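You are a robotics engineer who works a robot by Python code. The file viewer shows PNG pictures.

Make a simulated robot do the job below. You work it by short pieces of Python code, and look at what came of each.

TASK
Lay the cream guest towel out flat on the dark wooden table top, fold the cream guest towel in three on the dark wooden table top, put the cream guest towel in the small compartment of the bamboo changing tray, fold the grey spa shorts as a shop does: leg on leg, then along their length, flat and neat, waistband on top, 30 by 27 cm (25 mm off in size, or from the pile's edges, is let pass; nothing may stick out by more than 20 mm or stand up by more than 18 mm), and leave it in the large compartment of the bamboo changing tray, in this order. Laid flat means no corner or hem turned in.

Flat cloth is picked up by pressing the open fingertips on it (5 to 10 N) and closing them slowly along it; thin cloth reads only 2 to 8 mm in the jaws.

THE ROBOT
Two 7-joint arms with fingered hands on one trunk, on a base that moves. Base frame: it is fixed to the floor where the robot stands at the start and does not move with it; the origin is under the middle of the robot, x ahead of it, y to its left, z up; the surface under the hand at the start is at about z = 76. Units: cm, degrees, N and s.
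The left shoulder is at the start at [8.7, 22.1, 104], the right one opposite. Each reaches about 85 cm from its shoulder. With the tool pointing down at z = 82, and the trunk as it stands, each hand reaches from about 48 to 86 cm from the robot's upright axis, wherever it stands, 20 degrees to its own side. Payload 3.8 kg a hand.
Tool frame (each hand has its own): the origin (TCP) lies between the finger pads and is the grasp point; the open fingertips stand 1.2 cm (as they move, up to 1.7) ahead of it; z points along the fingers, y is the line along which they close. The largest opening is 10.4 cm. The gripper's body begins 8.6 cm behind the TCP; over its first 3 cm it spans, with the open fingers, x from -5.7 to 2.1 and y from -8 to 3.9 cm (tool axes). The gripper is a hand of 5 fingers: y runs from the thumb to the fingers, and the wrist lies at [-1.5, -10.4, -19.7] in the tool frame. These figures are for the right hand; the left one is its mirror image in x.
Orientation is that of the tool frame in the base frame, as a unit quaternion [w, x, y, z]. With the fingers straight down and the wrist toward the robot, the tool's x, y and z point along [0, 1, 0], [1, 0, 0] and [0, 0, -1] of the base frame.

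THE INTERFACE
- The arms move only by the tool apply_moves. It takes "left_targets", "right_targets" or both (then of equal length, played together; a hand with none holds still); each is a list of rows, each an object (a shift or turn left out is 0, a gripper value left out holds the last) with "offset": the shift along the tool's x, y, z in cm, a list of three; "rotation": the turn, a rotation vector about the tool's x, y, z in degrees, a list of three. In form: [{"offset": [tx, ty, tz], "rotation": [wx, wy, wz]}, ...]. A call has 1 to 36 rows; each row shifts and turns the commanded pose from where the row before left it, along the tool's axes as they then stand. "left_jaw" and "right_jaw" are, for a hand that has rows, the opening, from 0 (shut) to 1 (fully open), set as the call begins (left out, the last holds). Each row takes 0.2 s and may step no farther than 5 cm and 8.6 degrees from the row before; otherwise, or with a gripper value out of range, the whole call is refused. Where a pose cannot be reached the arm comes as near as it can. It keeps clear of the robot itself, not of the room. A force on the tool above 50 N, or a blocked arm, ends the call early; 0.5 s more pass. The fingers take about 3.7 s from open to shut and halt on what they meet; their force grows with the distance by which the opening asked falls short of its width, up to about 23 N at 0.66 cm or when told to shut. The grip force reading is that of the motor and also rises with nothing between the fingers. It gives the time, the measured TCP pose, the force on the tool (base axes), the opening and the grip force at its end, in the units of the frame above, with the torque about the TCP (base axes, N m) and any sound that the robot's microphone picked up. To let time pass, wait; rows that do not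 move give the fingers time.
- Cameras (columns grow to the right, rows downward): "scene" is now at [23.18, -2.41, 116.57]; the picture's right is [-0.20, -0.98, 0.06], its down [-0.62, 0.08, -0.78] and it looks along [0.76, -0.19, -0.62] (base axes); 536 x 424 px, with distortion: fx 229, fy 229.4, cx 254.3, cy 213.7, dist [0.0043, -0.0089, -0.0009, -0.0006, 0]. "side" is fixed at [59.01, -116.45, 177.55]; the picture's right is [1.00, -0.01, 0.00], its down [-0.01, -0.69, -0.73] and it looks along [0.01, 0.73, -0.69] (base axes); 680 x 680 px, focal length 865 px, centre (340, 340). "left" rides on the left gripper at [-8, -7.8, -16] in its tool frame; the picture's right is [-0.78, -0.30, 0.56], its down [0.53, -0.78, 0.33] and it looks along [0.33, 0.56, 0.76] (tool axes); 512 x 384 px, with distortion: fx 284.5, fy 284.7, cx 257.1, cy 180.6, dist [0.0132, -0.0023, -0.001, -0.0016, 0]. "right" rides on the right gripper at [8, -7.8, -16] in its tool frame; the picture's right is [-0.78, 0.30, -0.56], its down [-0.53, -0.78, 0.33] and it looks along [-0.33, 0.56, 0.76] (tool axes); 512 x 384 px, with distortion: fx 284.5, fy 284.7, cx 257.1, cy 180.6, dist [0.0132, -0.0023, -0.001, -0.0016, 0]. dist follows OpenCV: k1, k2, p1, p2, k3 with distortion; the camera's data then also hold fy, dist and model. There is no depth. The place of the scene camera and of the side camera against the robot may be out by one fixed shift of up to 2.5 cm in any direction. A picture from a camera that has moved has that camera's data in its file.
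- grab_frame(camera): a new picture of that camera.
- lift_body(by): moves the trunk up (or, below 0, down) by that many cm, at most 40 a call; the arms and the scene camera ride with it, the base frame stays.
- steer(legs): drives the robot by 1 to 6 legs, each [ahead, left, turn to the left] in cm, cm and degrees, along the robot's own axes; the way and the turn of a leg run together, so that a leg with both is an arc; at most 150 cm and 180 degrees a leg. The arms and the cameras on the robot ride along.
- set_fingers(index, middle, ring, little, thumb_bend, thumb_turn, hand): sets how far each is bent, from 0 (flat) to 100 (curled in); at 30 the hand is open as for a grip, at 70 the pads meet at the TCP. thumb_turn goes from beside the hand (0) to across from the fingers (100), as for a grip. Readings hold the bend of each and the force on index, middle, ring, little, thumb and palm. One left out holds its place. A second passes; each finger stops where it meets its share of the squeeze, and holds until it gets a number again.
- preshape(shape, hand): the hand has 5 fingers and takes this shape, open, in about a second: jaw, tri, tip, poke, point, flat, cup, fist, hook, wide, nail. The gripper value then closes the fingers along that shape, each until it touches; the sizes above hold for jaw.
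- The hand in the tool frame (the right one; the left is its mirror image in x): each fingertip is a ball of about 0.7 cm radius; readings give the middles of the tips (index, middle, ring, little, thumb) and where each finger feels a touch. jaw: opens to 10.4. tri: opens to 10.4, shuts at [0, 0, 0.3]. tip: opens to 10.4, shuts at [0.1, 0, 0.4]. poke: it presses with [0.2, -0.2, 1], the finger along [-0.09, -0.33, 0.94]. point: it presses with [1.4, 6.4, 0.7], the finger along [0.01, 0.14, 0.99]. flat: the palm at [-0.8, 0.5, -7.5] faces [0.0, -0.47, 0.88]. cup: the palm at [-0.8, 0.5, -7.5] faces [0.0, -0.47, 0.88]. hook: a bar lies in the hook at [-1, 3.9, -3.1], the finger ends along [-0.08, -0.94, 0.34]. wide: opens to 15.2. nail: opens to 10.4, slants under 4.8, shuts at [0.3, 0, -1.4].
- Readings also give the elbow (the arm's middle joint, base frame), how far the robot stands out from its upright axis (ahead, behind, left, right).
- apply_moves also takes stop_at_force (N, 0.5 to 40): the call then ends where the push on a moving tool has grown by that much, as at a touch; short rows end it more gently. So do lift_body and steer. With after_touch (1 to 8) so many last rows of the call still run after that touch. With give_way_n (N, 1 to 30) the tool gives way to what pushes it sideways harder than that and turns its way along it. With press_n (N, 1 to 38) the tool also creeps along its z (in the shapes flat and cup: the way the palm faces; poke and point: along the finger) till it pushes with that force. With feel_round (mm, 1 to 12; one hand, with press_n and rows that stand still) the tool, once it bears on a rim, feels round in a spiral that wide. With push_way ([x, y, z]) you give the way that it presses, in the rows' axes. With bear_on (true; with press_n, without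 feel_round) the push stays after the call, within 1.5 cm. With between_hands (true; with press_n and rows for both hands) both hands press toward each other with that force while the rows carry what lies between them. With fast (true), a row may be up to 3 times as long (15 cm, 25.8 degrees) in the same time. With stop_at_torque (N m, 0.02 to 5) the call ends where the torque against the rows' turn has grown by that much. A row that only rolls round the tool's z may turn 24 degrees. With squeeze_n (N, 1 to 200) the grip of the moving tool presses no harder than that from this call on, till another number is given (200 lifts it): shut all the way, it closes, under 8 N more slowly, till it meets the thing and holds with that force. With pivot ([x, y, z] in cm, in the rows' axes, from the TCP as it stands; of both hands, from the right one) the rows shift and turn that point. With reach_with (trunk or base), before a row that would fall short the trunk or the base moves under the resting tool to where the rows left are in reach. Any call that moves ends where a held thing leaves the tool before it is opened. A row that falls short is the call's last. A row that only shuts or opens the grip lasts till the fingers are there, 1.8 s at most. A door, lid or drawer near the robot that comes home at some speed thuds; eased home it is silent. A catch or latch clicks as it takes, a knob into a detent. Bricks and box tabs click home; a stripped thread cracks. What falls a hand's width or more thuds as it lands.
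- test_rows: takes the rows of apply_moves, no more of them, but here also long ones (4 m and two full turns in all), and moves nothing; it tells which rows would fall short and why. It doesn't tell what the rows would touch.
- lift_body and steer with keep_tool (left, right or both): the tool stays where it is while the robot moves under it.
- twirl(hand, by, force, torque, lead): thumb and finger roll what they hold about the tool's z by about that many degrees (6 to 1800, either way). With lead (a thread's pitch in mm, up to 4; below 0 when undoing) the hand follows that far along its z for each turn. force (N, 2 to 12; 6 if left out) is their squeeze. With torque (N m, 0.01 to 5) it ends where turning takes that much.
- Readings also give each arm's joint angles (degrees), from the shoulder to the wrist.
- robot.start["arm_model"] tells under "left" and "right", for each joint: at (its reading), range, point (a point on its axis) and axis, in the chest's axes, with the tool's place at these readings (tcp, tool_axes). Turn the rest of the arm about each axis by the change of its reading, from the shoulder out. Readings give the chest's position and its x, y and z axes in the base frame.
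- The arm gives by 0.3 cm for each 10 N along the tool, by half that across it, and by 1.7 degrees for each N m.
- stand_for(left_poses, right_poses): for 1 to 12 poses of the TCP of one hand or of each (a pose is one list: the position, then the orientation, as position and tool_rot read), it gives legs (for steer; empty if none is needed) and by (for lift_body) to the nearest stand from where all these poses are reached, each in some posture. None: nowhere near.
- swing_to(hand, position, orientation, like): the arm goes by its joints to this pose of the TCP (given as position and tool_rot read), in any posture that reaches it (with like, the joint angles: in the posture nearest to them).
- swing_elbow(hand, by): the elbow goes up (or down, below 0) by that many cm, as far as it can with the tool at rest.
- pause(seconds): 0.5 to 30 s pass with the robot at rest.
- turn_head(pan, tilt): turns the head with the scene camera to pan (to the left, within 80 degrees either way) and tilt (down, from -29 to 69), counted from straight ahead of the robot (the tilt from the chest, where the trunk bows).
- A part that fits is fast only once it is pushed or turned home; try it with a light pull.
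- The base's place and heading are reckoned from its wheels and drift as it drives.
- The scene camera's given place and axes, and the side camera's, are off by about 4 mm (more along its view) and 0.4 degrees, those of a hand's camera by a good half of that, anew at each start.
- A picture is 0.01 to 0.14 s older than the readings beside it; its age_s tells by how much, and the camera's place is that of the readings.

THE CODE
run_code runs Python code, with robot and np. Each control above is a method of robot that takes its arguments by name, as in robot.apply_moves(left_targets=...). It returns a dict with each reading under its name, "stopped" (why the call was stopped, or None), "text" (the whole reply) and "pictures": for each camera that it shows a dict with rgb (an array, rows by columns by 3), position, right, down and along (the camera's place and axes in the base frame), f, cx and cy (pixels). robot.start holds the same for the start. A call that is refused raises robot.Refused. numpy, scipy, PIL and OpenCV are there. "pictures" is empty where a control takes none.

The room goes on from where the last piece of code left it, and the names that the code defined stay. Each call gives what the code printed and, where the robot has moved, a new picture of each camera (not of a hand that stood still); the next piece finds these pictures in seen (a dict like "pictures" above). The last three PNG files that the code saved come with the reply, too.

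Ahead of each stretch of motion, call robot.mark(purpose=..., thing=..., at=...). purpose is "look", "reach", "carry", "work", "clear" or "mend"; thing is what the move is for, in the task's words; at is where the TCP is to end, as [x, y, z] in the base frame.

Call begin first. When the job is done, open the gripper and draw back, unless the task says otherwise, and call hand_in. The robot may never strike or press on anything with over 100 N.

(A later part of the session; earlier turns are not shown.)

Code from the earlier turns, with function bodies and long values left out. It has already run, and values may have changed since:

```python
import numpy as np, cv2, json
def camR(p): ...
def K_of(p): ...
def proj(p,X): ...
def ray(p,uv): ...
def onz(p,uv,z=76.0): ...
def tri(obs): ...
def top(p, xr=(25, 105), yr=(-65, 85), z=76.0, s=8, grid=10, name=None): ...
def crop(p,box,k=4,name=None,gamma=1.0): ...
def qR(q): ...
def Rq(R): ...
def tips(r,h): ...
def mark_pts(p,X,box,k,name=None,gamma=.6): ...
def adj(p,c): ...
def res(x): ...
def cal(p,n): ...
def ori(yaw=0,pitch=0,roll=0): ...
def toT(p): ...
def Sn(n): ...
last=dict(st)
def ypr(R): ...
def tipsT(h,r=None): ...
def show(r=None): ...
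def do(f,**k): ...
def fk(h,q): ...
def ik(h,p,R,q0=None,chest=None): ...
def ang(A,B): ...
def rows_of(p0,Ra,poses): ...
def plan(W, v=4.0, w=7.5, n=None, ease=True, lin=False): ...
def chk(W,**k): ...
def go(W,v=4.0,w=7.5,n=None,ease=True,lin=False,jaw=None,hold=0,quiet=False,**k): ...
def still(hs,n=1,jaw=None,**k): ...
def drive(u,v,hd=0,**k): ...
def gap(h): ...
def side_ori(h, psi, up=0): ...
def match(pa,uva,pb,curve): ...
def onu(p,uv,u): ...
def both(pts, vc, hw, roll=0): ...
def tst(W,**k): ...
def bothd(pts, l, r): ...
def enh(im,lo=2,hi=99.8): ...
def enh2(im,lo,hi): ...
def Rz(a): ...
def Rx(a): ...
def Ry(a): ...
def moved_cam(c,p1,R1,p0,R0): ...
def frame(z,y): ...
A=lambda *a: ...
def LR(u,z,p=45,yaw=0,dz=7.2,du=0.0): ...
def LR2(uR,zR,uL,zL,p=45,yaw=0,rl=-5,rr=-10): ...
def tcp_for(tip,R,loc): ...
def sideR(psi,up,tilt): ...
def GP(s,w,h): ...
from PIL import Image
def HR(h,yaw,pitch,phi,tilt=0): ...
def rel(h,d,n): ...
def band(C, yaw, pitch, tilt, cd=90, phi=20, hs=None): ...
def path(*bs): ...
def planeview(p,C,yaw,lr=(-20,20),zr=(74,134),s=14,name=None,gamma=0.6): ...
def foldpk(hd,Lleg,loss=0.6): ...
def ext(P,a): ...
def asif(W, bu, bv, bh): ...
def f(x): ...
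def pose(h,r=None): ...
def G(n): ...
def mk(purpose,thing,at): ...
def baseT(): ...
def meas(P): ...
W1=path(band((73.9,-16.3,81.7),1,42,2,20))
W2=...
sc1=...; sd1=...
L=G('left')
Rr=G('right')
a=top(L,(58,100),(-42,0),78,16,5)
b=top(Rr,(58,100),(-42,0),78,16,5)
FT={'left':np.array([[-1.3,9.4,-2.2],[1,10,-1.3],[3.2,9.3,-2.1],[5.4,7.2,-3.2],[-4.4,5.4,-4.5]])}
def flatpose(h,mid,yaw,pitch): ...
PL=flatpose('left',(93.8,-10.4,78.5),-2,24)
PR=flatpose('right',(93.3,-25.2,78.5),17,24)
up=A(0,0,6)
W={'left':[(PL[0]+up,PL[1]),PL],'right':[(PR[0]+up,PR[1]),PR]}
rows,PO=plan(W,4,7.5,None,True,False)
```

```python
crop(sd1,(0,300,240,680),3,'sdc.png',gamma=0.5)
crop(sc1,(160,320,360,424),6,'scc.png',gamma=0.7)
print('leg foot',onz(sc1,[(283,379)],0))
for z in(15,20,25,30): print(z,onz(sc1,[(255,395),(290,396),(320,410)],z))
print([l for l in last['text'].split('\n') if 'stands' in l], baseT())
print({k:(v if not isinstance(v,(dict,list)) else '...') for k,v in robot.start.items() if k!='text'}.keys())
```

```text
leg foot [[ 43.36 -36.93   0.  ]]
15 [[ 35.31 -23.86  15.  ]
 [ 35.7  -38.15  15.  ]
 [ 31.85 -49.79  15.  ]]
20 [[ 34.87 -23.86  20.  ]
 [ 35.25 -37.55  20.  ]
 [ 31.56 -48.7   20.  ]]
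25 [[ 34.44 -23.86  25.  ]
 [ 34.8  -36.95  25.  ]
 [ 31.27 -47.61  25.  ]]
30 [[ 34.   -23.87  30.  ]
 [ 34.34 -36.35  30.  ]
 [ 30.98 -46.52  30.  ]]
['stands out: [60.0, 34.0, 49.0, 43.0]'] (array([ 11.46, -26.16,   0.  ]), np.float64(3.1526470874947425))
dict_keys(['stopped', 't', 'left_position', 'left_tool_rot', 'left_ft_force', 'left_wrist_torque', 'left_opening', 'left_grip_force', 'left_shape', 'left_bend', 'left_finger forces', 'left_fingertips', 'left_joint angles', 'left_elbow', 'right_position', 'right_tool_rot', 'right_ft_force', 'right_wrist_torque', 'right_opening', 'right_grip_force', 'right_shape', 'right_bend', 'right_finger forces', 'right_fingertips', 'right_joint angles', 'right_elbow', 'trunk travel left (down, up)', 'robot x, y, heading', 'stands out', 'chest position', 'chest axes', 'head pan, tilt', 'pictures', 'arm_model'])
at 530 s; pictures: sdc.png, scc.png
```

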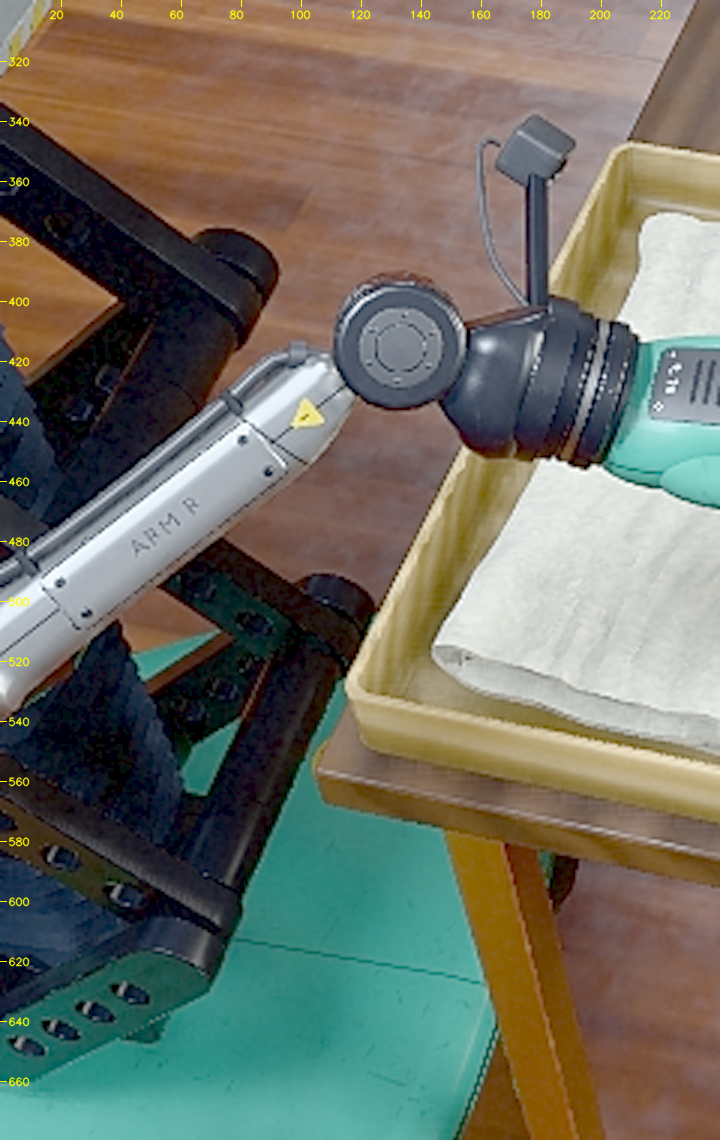

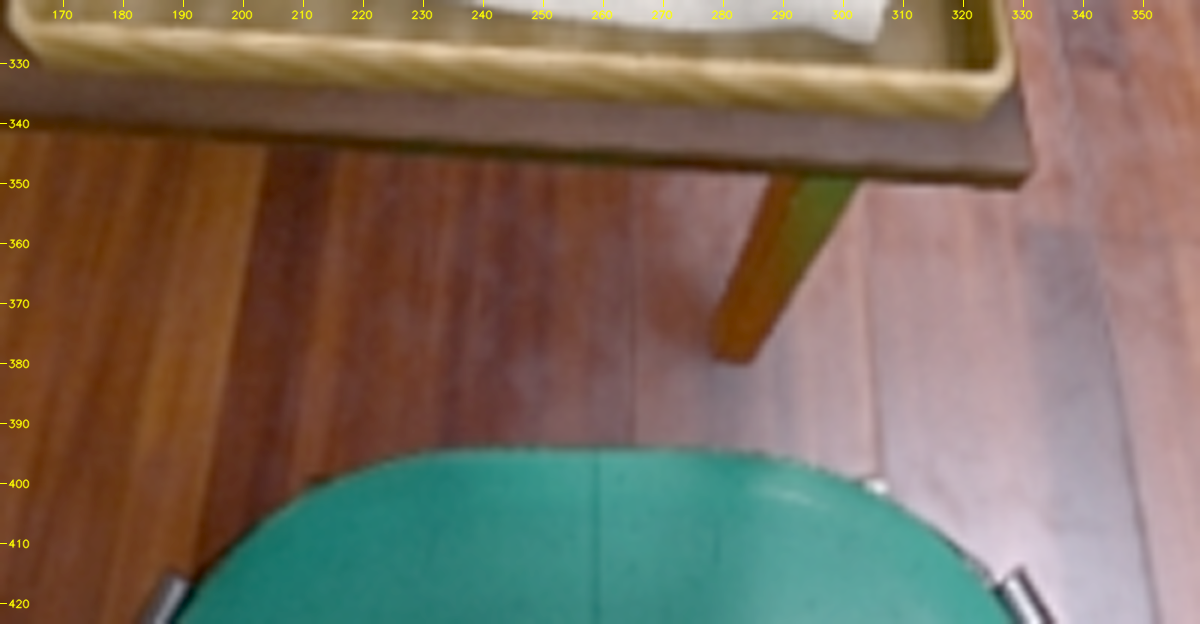

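```python
def onv(p,uv,v):
    r=ray(p,uv); o=np.array(p['position'],float); return o+r*((v-o[1])/r[:,1:2])
for v in(-12,-15,-18): print('upper/lower far end',v,np.round(onv(sd1,[(93,392),(125,505)],v),1).tolist())
for v in(-34,-37,-40): print('lower near end',v,np.round(onv(sd1,[(76,615)],v),1).tolist())
print(last['trunk travel left (down, up)'])
def asif(W,bu,bv,bh):
    b,h=baseT(); T=Rz(h-bh)
    return {k:[(b+T@(p-A(bu,bv,0)),T@R) for p,R in ws] for k,ws in W.items()}
PR=flatpose('right',(93.2,-26.5,78.5),16,24)
dn=A(0,0,-1.2)
W={'left':[(PL[0]+up,PL[1]),(PL[0]+dn,PL[1])],'right':[(PR[0]+up,PR[1]),(PR[0]+dn,PR[1])]}
for bu in(14.5,15.5): tst(asif(W,bu,-25,1))
```

```text
upper/lower far end -12 [[23.9, -12.0, 75.1], [24.0, -12.0, 43.8]]
upper/lower far end -15 [[26.0, -15.0, 78.7], [26.1, -15.0, 48.6]]
upper/lower far end -18 [[28.2, -18.0, 82.4], [28.2, -18.0, 53.3]]
lower near end -34 [[24.0, -34.0, 41.6]]
lower near end -37 [[26.9, -37.0, 48.1]]
lower near end -40 [[29.7, -40.0, 54.6]]
[-28.4, 17.3]
10 every row is in reach
left 
10 every row is in reach
left
at 530 s; pictures: scene, side
```

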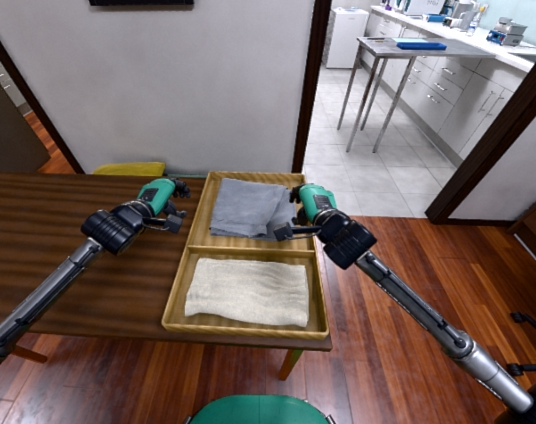

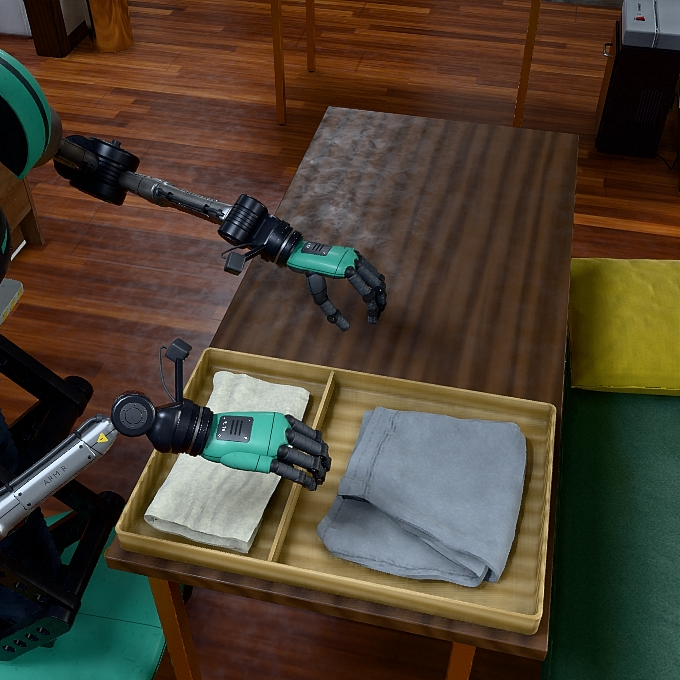

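```python
mk('reach','grey spa shorts',PL[0]+A(0,0,6))
drive(15.4,-25,1); print(baseT(),last['stopped'])
do(robot.preshape,shape='flat',hand='left'); do(robot.preshape,shape='flat',hand='right')
sc1=G('scene')
S=onz(sc1,[(0,0)],80.3)
PL=flatpose('left',(93.6,-10.3,78.5),-2,24); PR=flatpose('right',(93.0,-26.5,78.5),16,24)
up=A(0,0,5.5)
pl,_=pose('left'); pr,_=pose('right')
W={'left':[(PL[0]+up+A(-5,1.5,4),PL[1]),(PL[0]+up,PL[1])],'right':[(PR[0]+up+A(-5,-1.5,4),PR[1]),(PR[0]+up,PR[1])]}
a=top(sc1,(35,100),(-45,2),80.3,12,5,name='tops.png')
if tst(W,v=3.2):
    go(W,v=3.2)
    print(np.round(tipsT('left'),1)); print(np.round(tipsT('right'),1))
    sd1=G('side'); im=crop(sd1,(300,330,580,620),4,gamma=0.8)
    for h in('left','right'):
        for u in proj(sd1,tipsT(h)): cv2.circle(im,(int((u[0]-300+.5)*4),int((u[1]-330+.5)*4)),4,(255,0,0),-1)
    Image.fromarray(im).save('sdc.png')
```

```text
(array([ 14.15, -25.13,   0.  ]), np.float64(1.052647087494743)) stopped in leg 1: the robot was blocked (the scanner: something stands in the base's way); the commanded pose is now the measured one
9 every row is in reach
left 
t 537.6 stopped None base [4.16, -28.91, -14.2] chest [ 11.02 -26.81 121.22]
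  left [ 85.01 -10.96  78.7 ] ypr [-1.99 24.18  0.12] F [ 0.33 -1.98  0.4 ] open 9.6 grip 0.0 ff [0.0, 0.1, 0.0, 0.0, 0.0, 0.1] q [42.2, 8.8, -34.1, 52.5, -8.4, -26.9, 40.3]
  right [ 84.46 -27.92  78.76] ypr [16.   24.16  0.01] F [ 0.25 -0.55  0.4 ] open 0.0 grip 0.1 ff [0.0, 0.0, 0.1, 0.0, 0.1, 0.0] q [47.6, 8.0, -48.1, 49.4, 2.4, -22.5, 38.3]
  err {'left': [0.05, 0.04, -0.05], 'right': [0.01, -0.01, 0.01]}
[[ 92.8 -12.3  84.9]
 [ 94.  -10.2  84.8]
 [ 93.   -7.9  85.1]
 [ 90.6  -5.7  85.2]
 [ 88.2 -15.1  85.3]]
[[ 91.6 -24.5  84.9]
 [ 93.2 -26.6  84.4]
 [ 92.9 -28.8  85. ]
 [ 91.2 -31.7  85.2]
 [ 86.4 -23.   85.3]]
at 538 s; pictures: scene, right, left, side, tops.png, sdc.png
```

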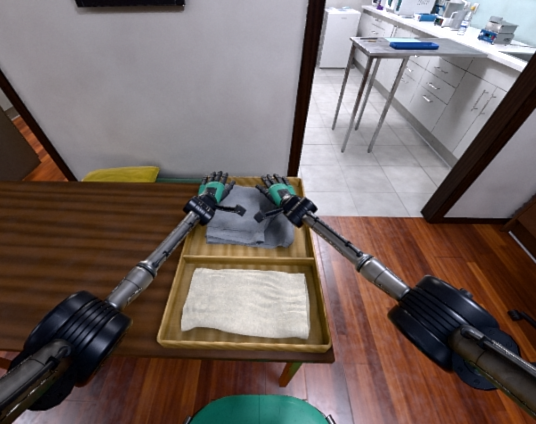

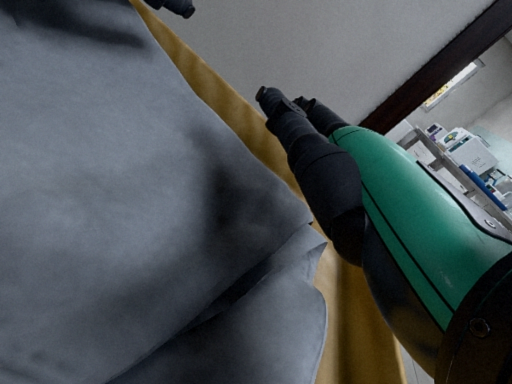

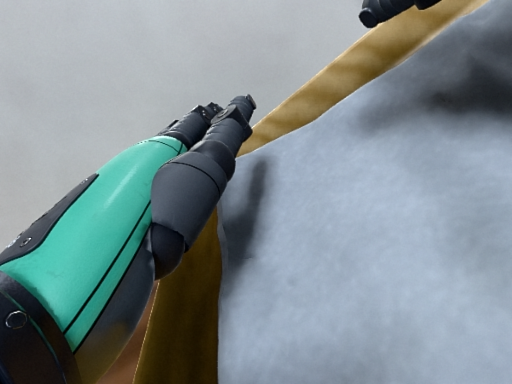

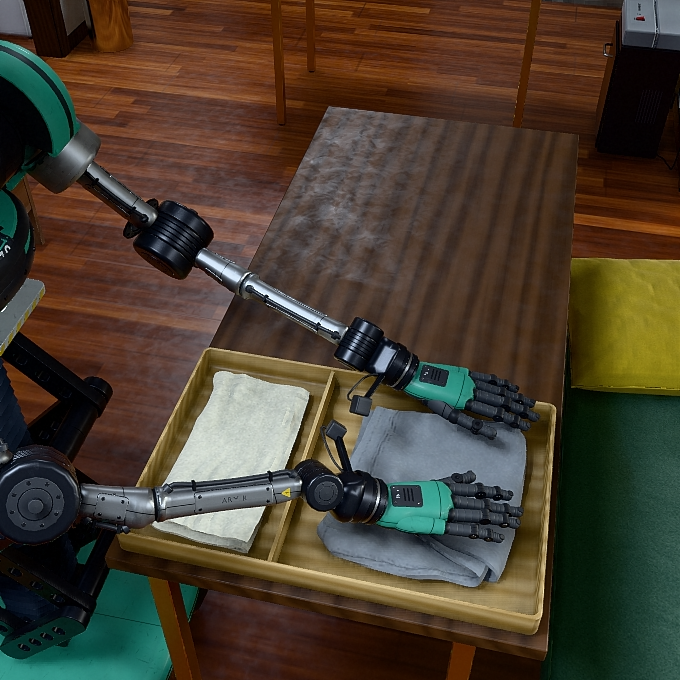

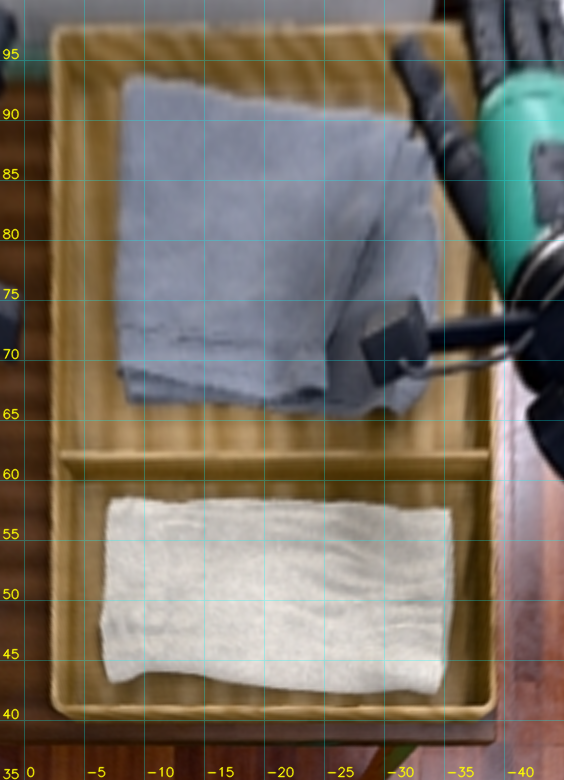

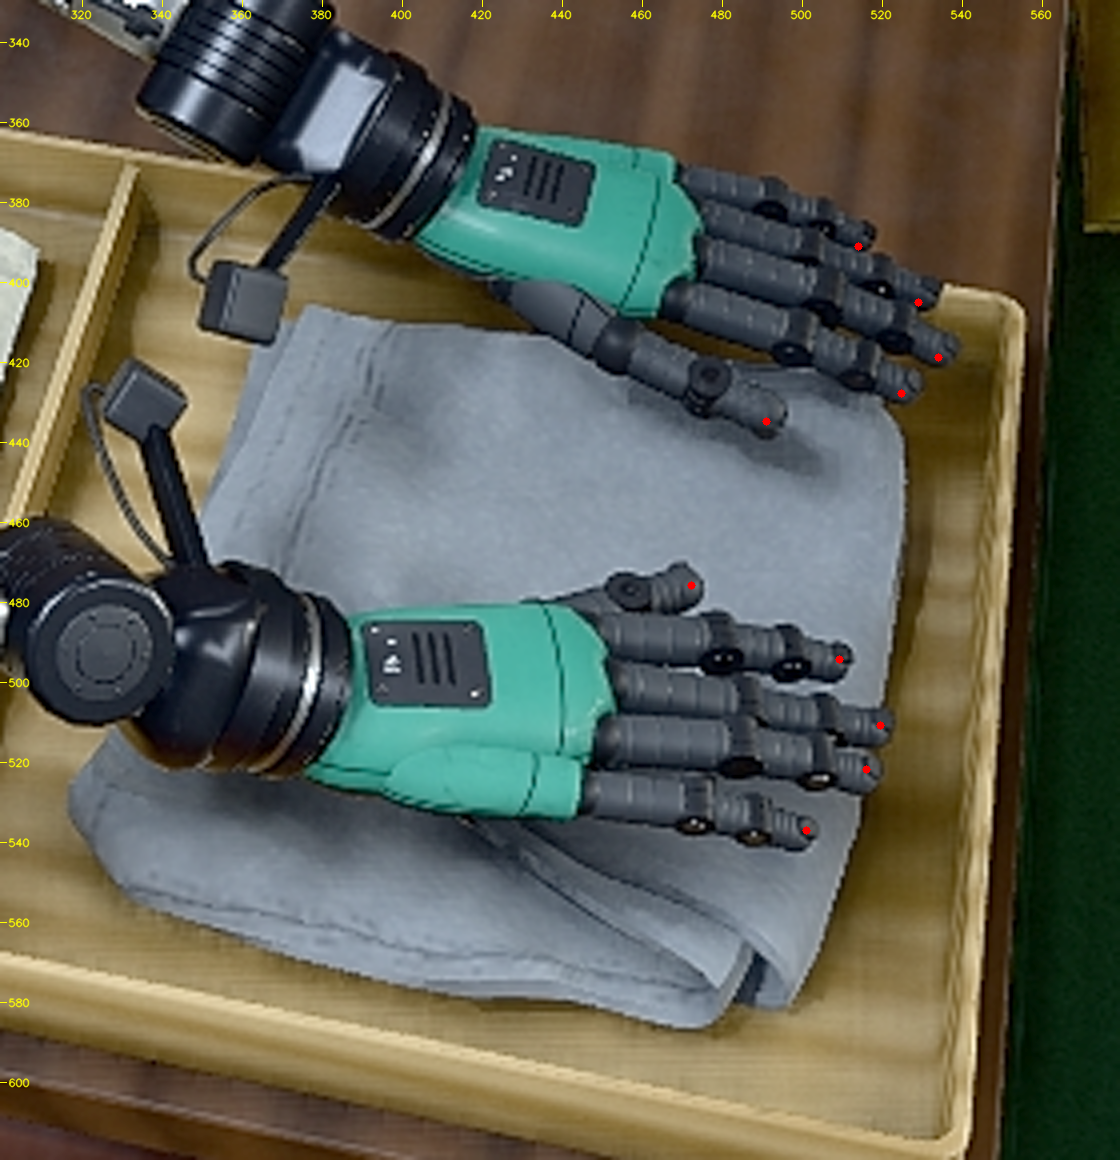

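```python
pl,Rl=pose('left'); pr,Rr_=pose('right')
Wt={'left':[(pl+A(-0.5,0,-7),Rl)],'right':[(pr+A(-0.3,0,-7),Rr_)]}
if tst(Wt,v=1.5):
    mk('work','grey spa shorts',pl+A(-0.5,0,-6.3))
    go({'left':[(pl+A(-0.5,0,-5.2),Rl)],'right':[(pr+A(-0.3,0,-4.9),Rr_)]},v=1.2,stop_at_force=9,quiet=True)
    print(last['stopped'],last['left_ft_force'],last['right_ft_force'])
    still(['left','right'],n=9,press_n=12)
    show(); print(np.round(tipsT('left'),1)); print(np.round(tipsT('right'),1))
    sd1=G('side'); crop(sd1,(300,330,580,620),4,'sdc.png',gamma=0.8)
```

```text
7 every row is in reach
left 
None [-0.2, -1.9, 0.4] [0.2, -0.4, -0.1]
t 542.5 stopped None base [4.17, -28.91, -14.2] chest [ 10.9  -26.81 121.09]
  left [ 84.34 -11.12  71.78] ypr [-1.86 24.56 -0.19] F [ 1.3  -1.72  7.2 ] open 9.6 grip 0.1 ff [0.0, 0.0, 0.0, 0.0, 0.0, 0.0] q [44.5, -0.9, -22.4, 29.7, -34.9, -10.6, 53.5]
  right [ 83.97 -27.91  71.72] ypr [15.87 24.65  0.2 ] F [ 2.29 -0.41  7.2 ] open 0.0 grip 0.1 ff [0.1, 0.0, 0.1, 0.0, 0.0, 0.0] q [50.3, -6.4, -27.8, 18.2, -24.1, -2.2, 42.4]
[[ 92.  -12.5  78.1]
 [ 93.3 -10.3  78.1]
 [ 92.5  -8.1  78.3]
 [ 89.9  -5.8  78.3]
 [ 87.5 -15.2  78.5]]
[[ 91.  -24.6  78.1]
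 [ 92.8 -26.5  78.5]
 [ 92.5 -28.9  78. ]
 [ 90.7 -31.7  78.3]
 [ 85.9 -23.2  78.4]]
at 543 s; pictures: scene, right, left, side, sdc.png
```

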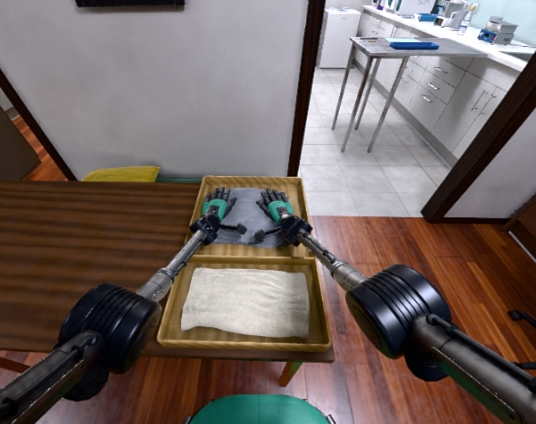

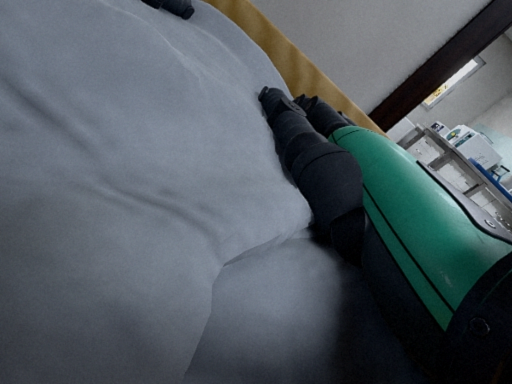

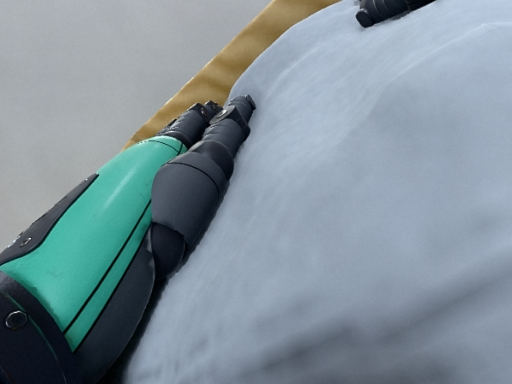

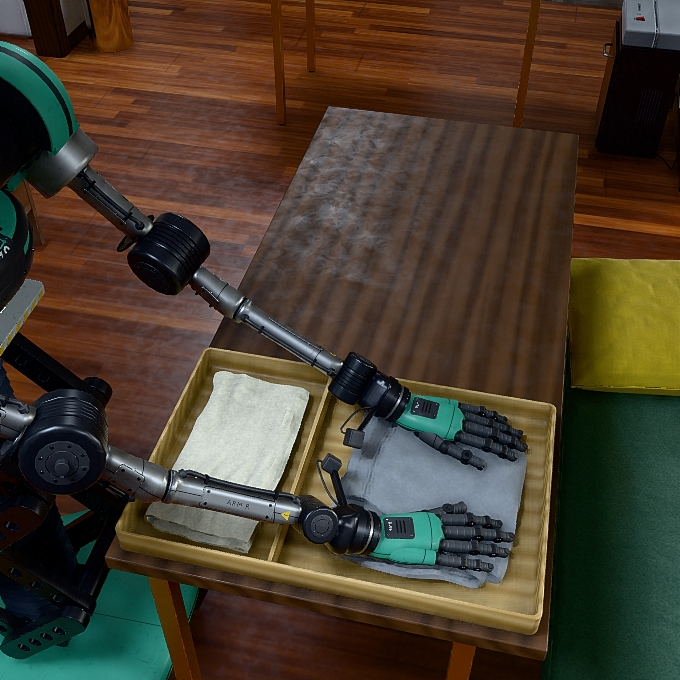

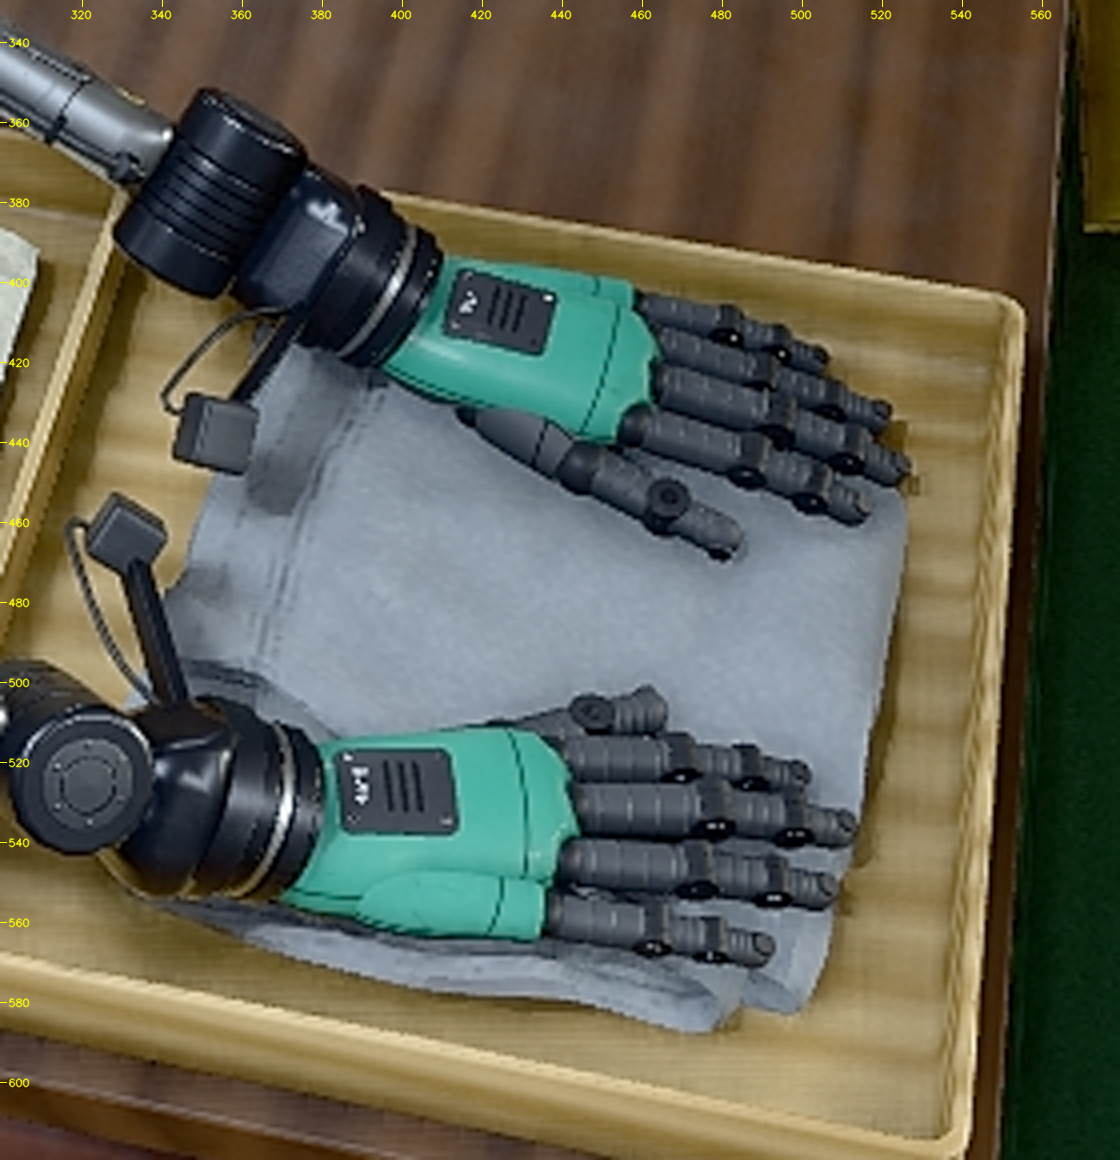

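```python
do(robot.pause,seconds=2.0)
pl,Rl=pose('left'); pr,Rr_=pose('right')
W={'left':[(pl+A(-0.2,0,3),Rl),(pl+A(-3,1.5,9),Rl),(A(63,0,93),HR('left',1,30,12))],
   'right':[(pr+A(-0.2,0,3),Rr_),(pr+A(-3,-1.5,9),Rr_),(A(63,-41,93),HR('right',1,30,14))]}
if tst(W,v=3):
    mk('clear','grey spa shorts',(63,0,93))
    go(W,v=3,hold=2)
    sd1=G('side'); sc1=G('scene'); L=G('left'); Rr=G('right')
    crop(sd1,(280,370,560,620),4,'sdc.png',gamma=0.8)
    a=top(sc1,(58,100),(-42,0),78,16,5); b=top(sd1,(58,100),(-42,0),78,16,5)
    c=top(L,(58,100),(-42,0),78,16,5); d=top(Rr,(58,100),(-42,0),78,16,5)
    Image.fromarray(np.vstack([np.hstack([a,b]),np.hstack([c,d])])).save('tops.png')
```

```text
14 every row is in reach
left 
t 549.6 stopped None base [4.16, -28.91, -14.2] chest [ 11.03 -26.82 121.23]
  left [63.23  0.02 92.79] ypr [  1.24  29.23 -11.97] F [ 0.22 -2.32  0.5 ] open 0.0 grip 0.1 ff [0.0, 0.1, 0.0, 0.0, 0.0, 0.0] q [-8.4, 50.3, -5.3, 126.5, 14.7, -36.2, 46.5]
  right [ 63.28 -40.85  92.84] ypr [ 1.46 29.16 13.4 ] F [ 0.04 -0.51  0.1 ] open 0.0 grip 0.1 ff [0.0, 0.0, 0.0, 0.1, 0.0, 0.1] q [8.0, 57.8, -30.0, 129.9, -2.6, -44.4, 71.6]
  err {'left': [0.23, 0.02, -0.21], 'right': [0.28, 0.15, -0.16]}
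at 550 s; pictures: scene, right, left, side, sdc.png, tops.png
```

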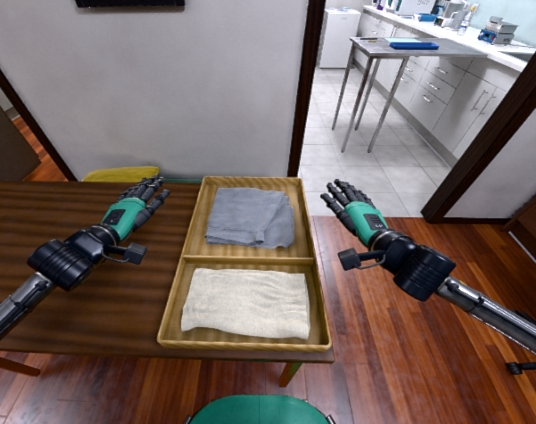

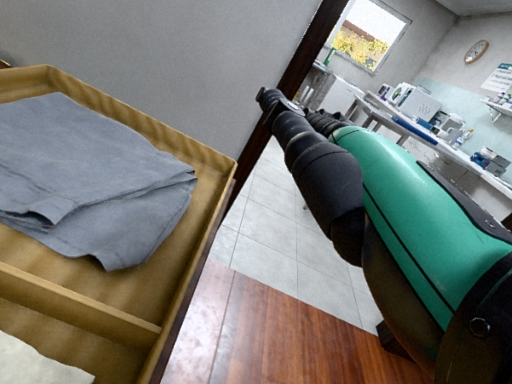

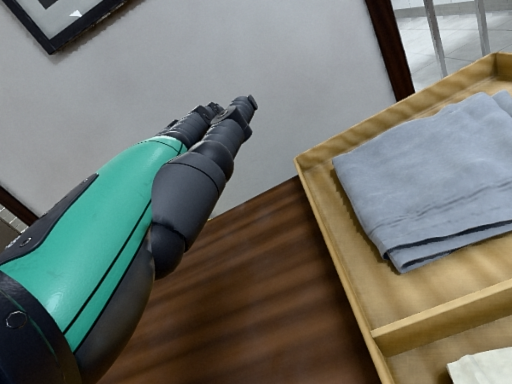

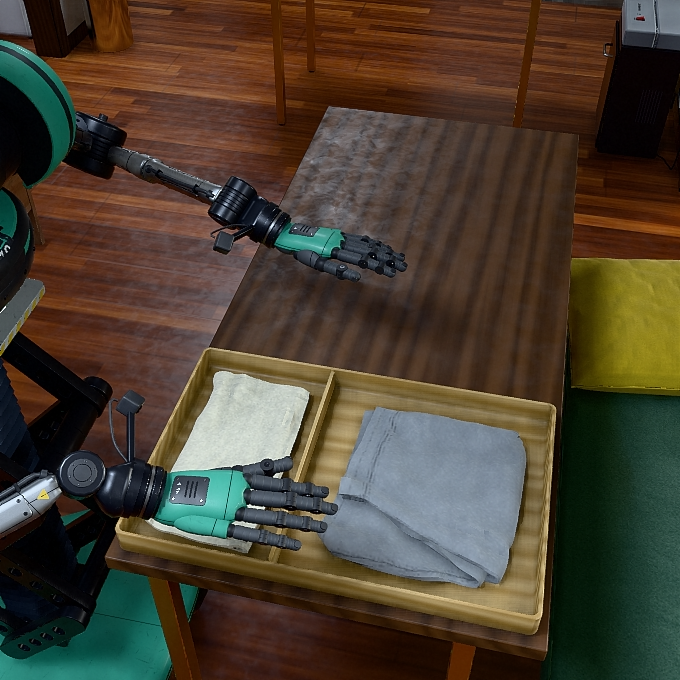

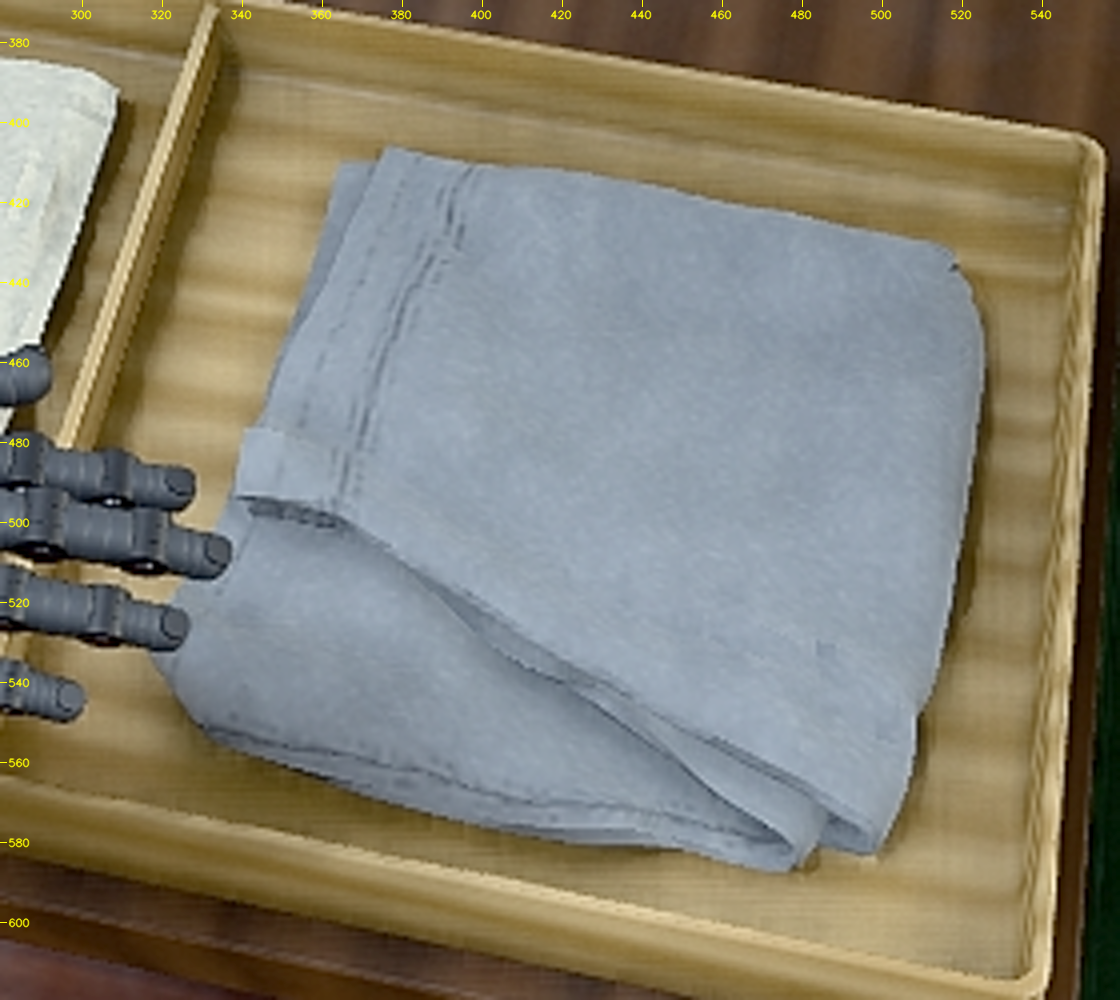

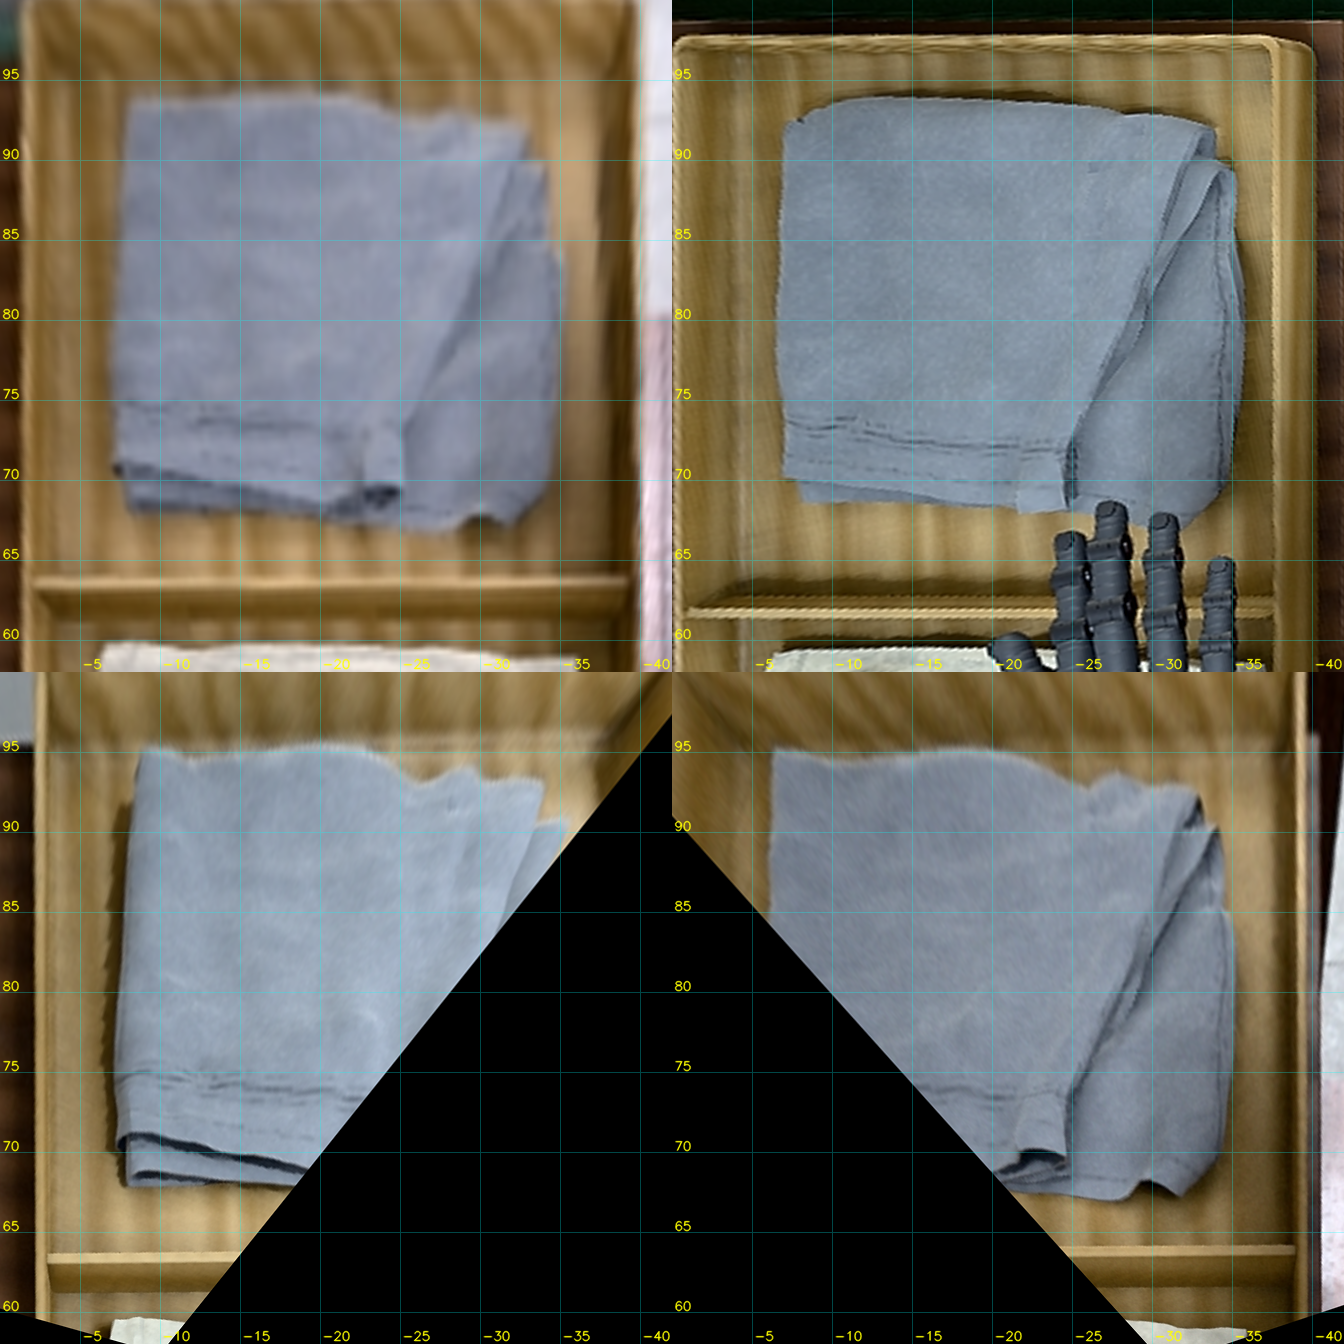

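```python
print(L['position'],Rr['position'],sc1['position'])
crop(L,(280,40,512,290),4,'l.png',gamma=0.9); crop(Rr,(0,55,250,290),4,'r.png',gamma=0.8)
ims=[top(p,(58,100),(-42,0),80.3,16,5) for p in(sc1,sd1,L,Rr)]
Image.fromarray(np.vstack([np.hstack(ims[:2]),np.hstack(ims[2:])])).save('rim.png')
```

```text
[ 48.05  -4.8  104.13] [ 47.88 -37.06 104.28] [ 27.78 -23.41 133.85]
at 550 s; pictures: l.png, r.png, rim.png
```

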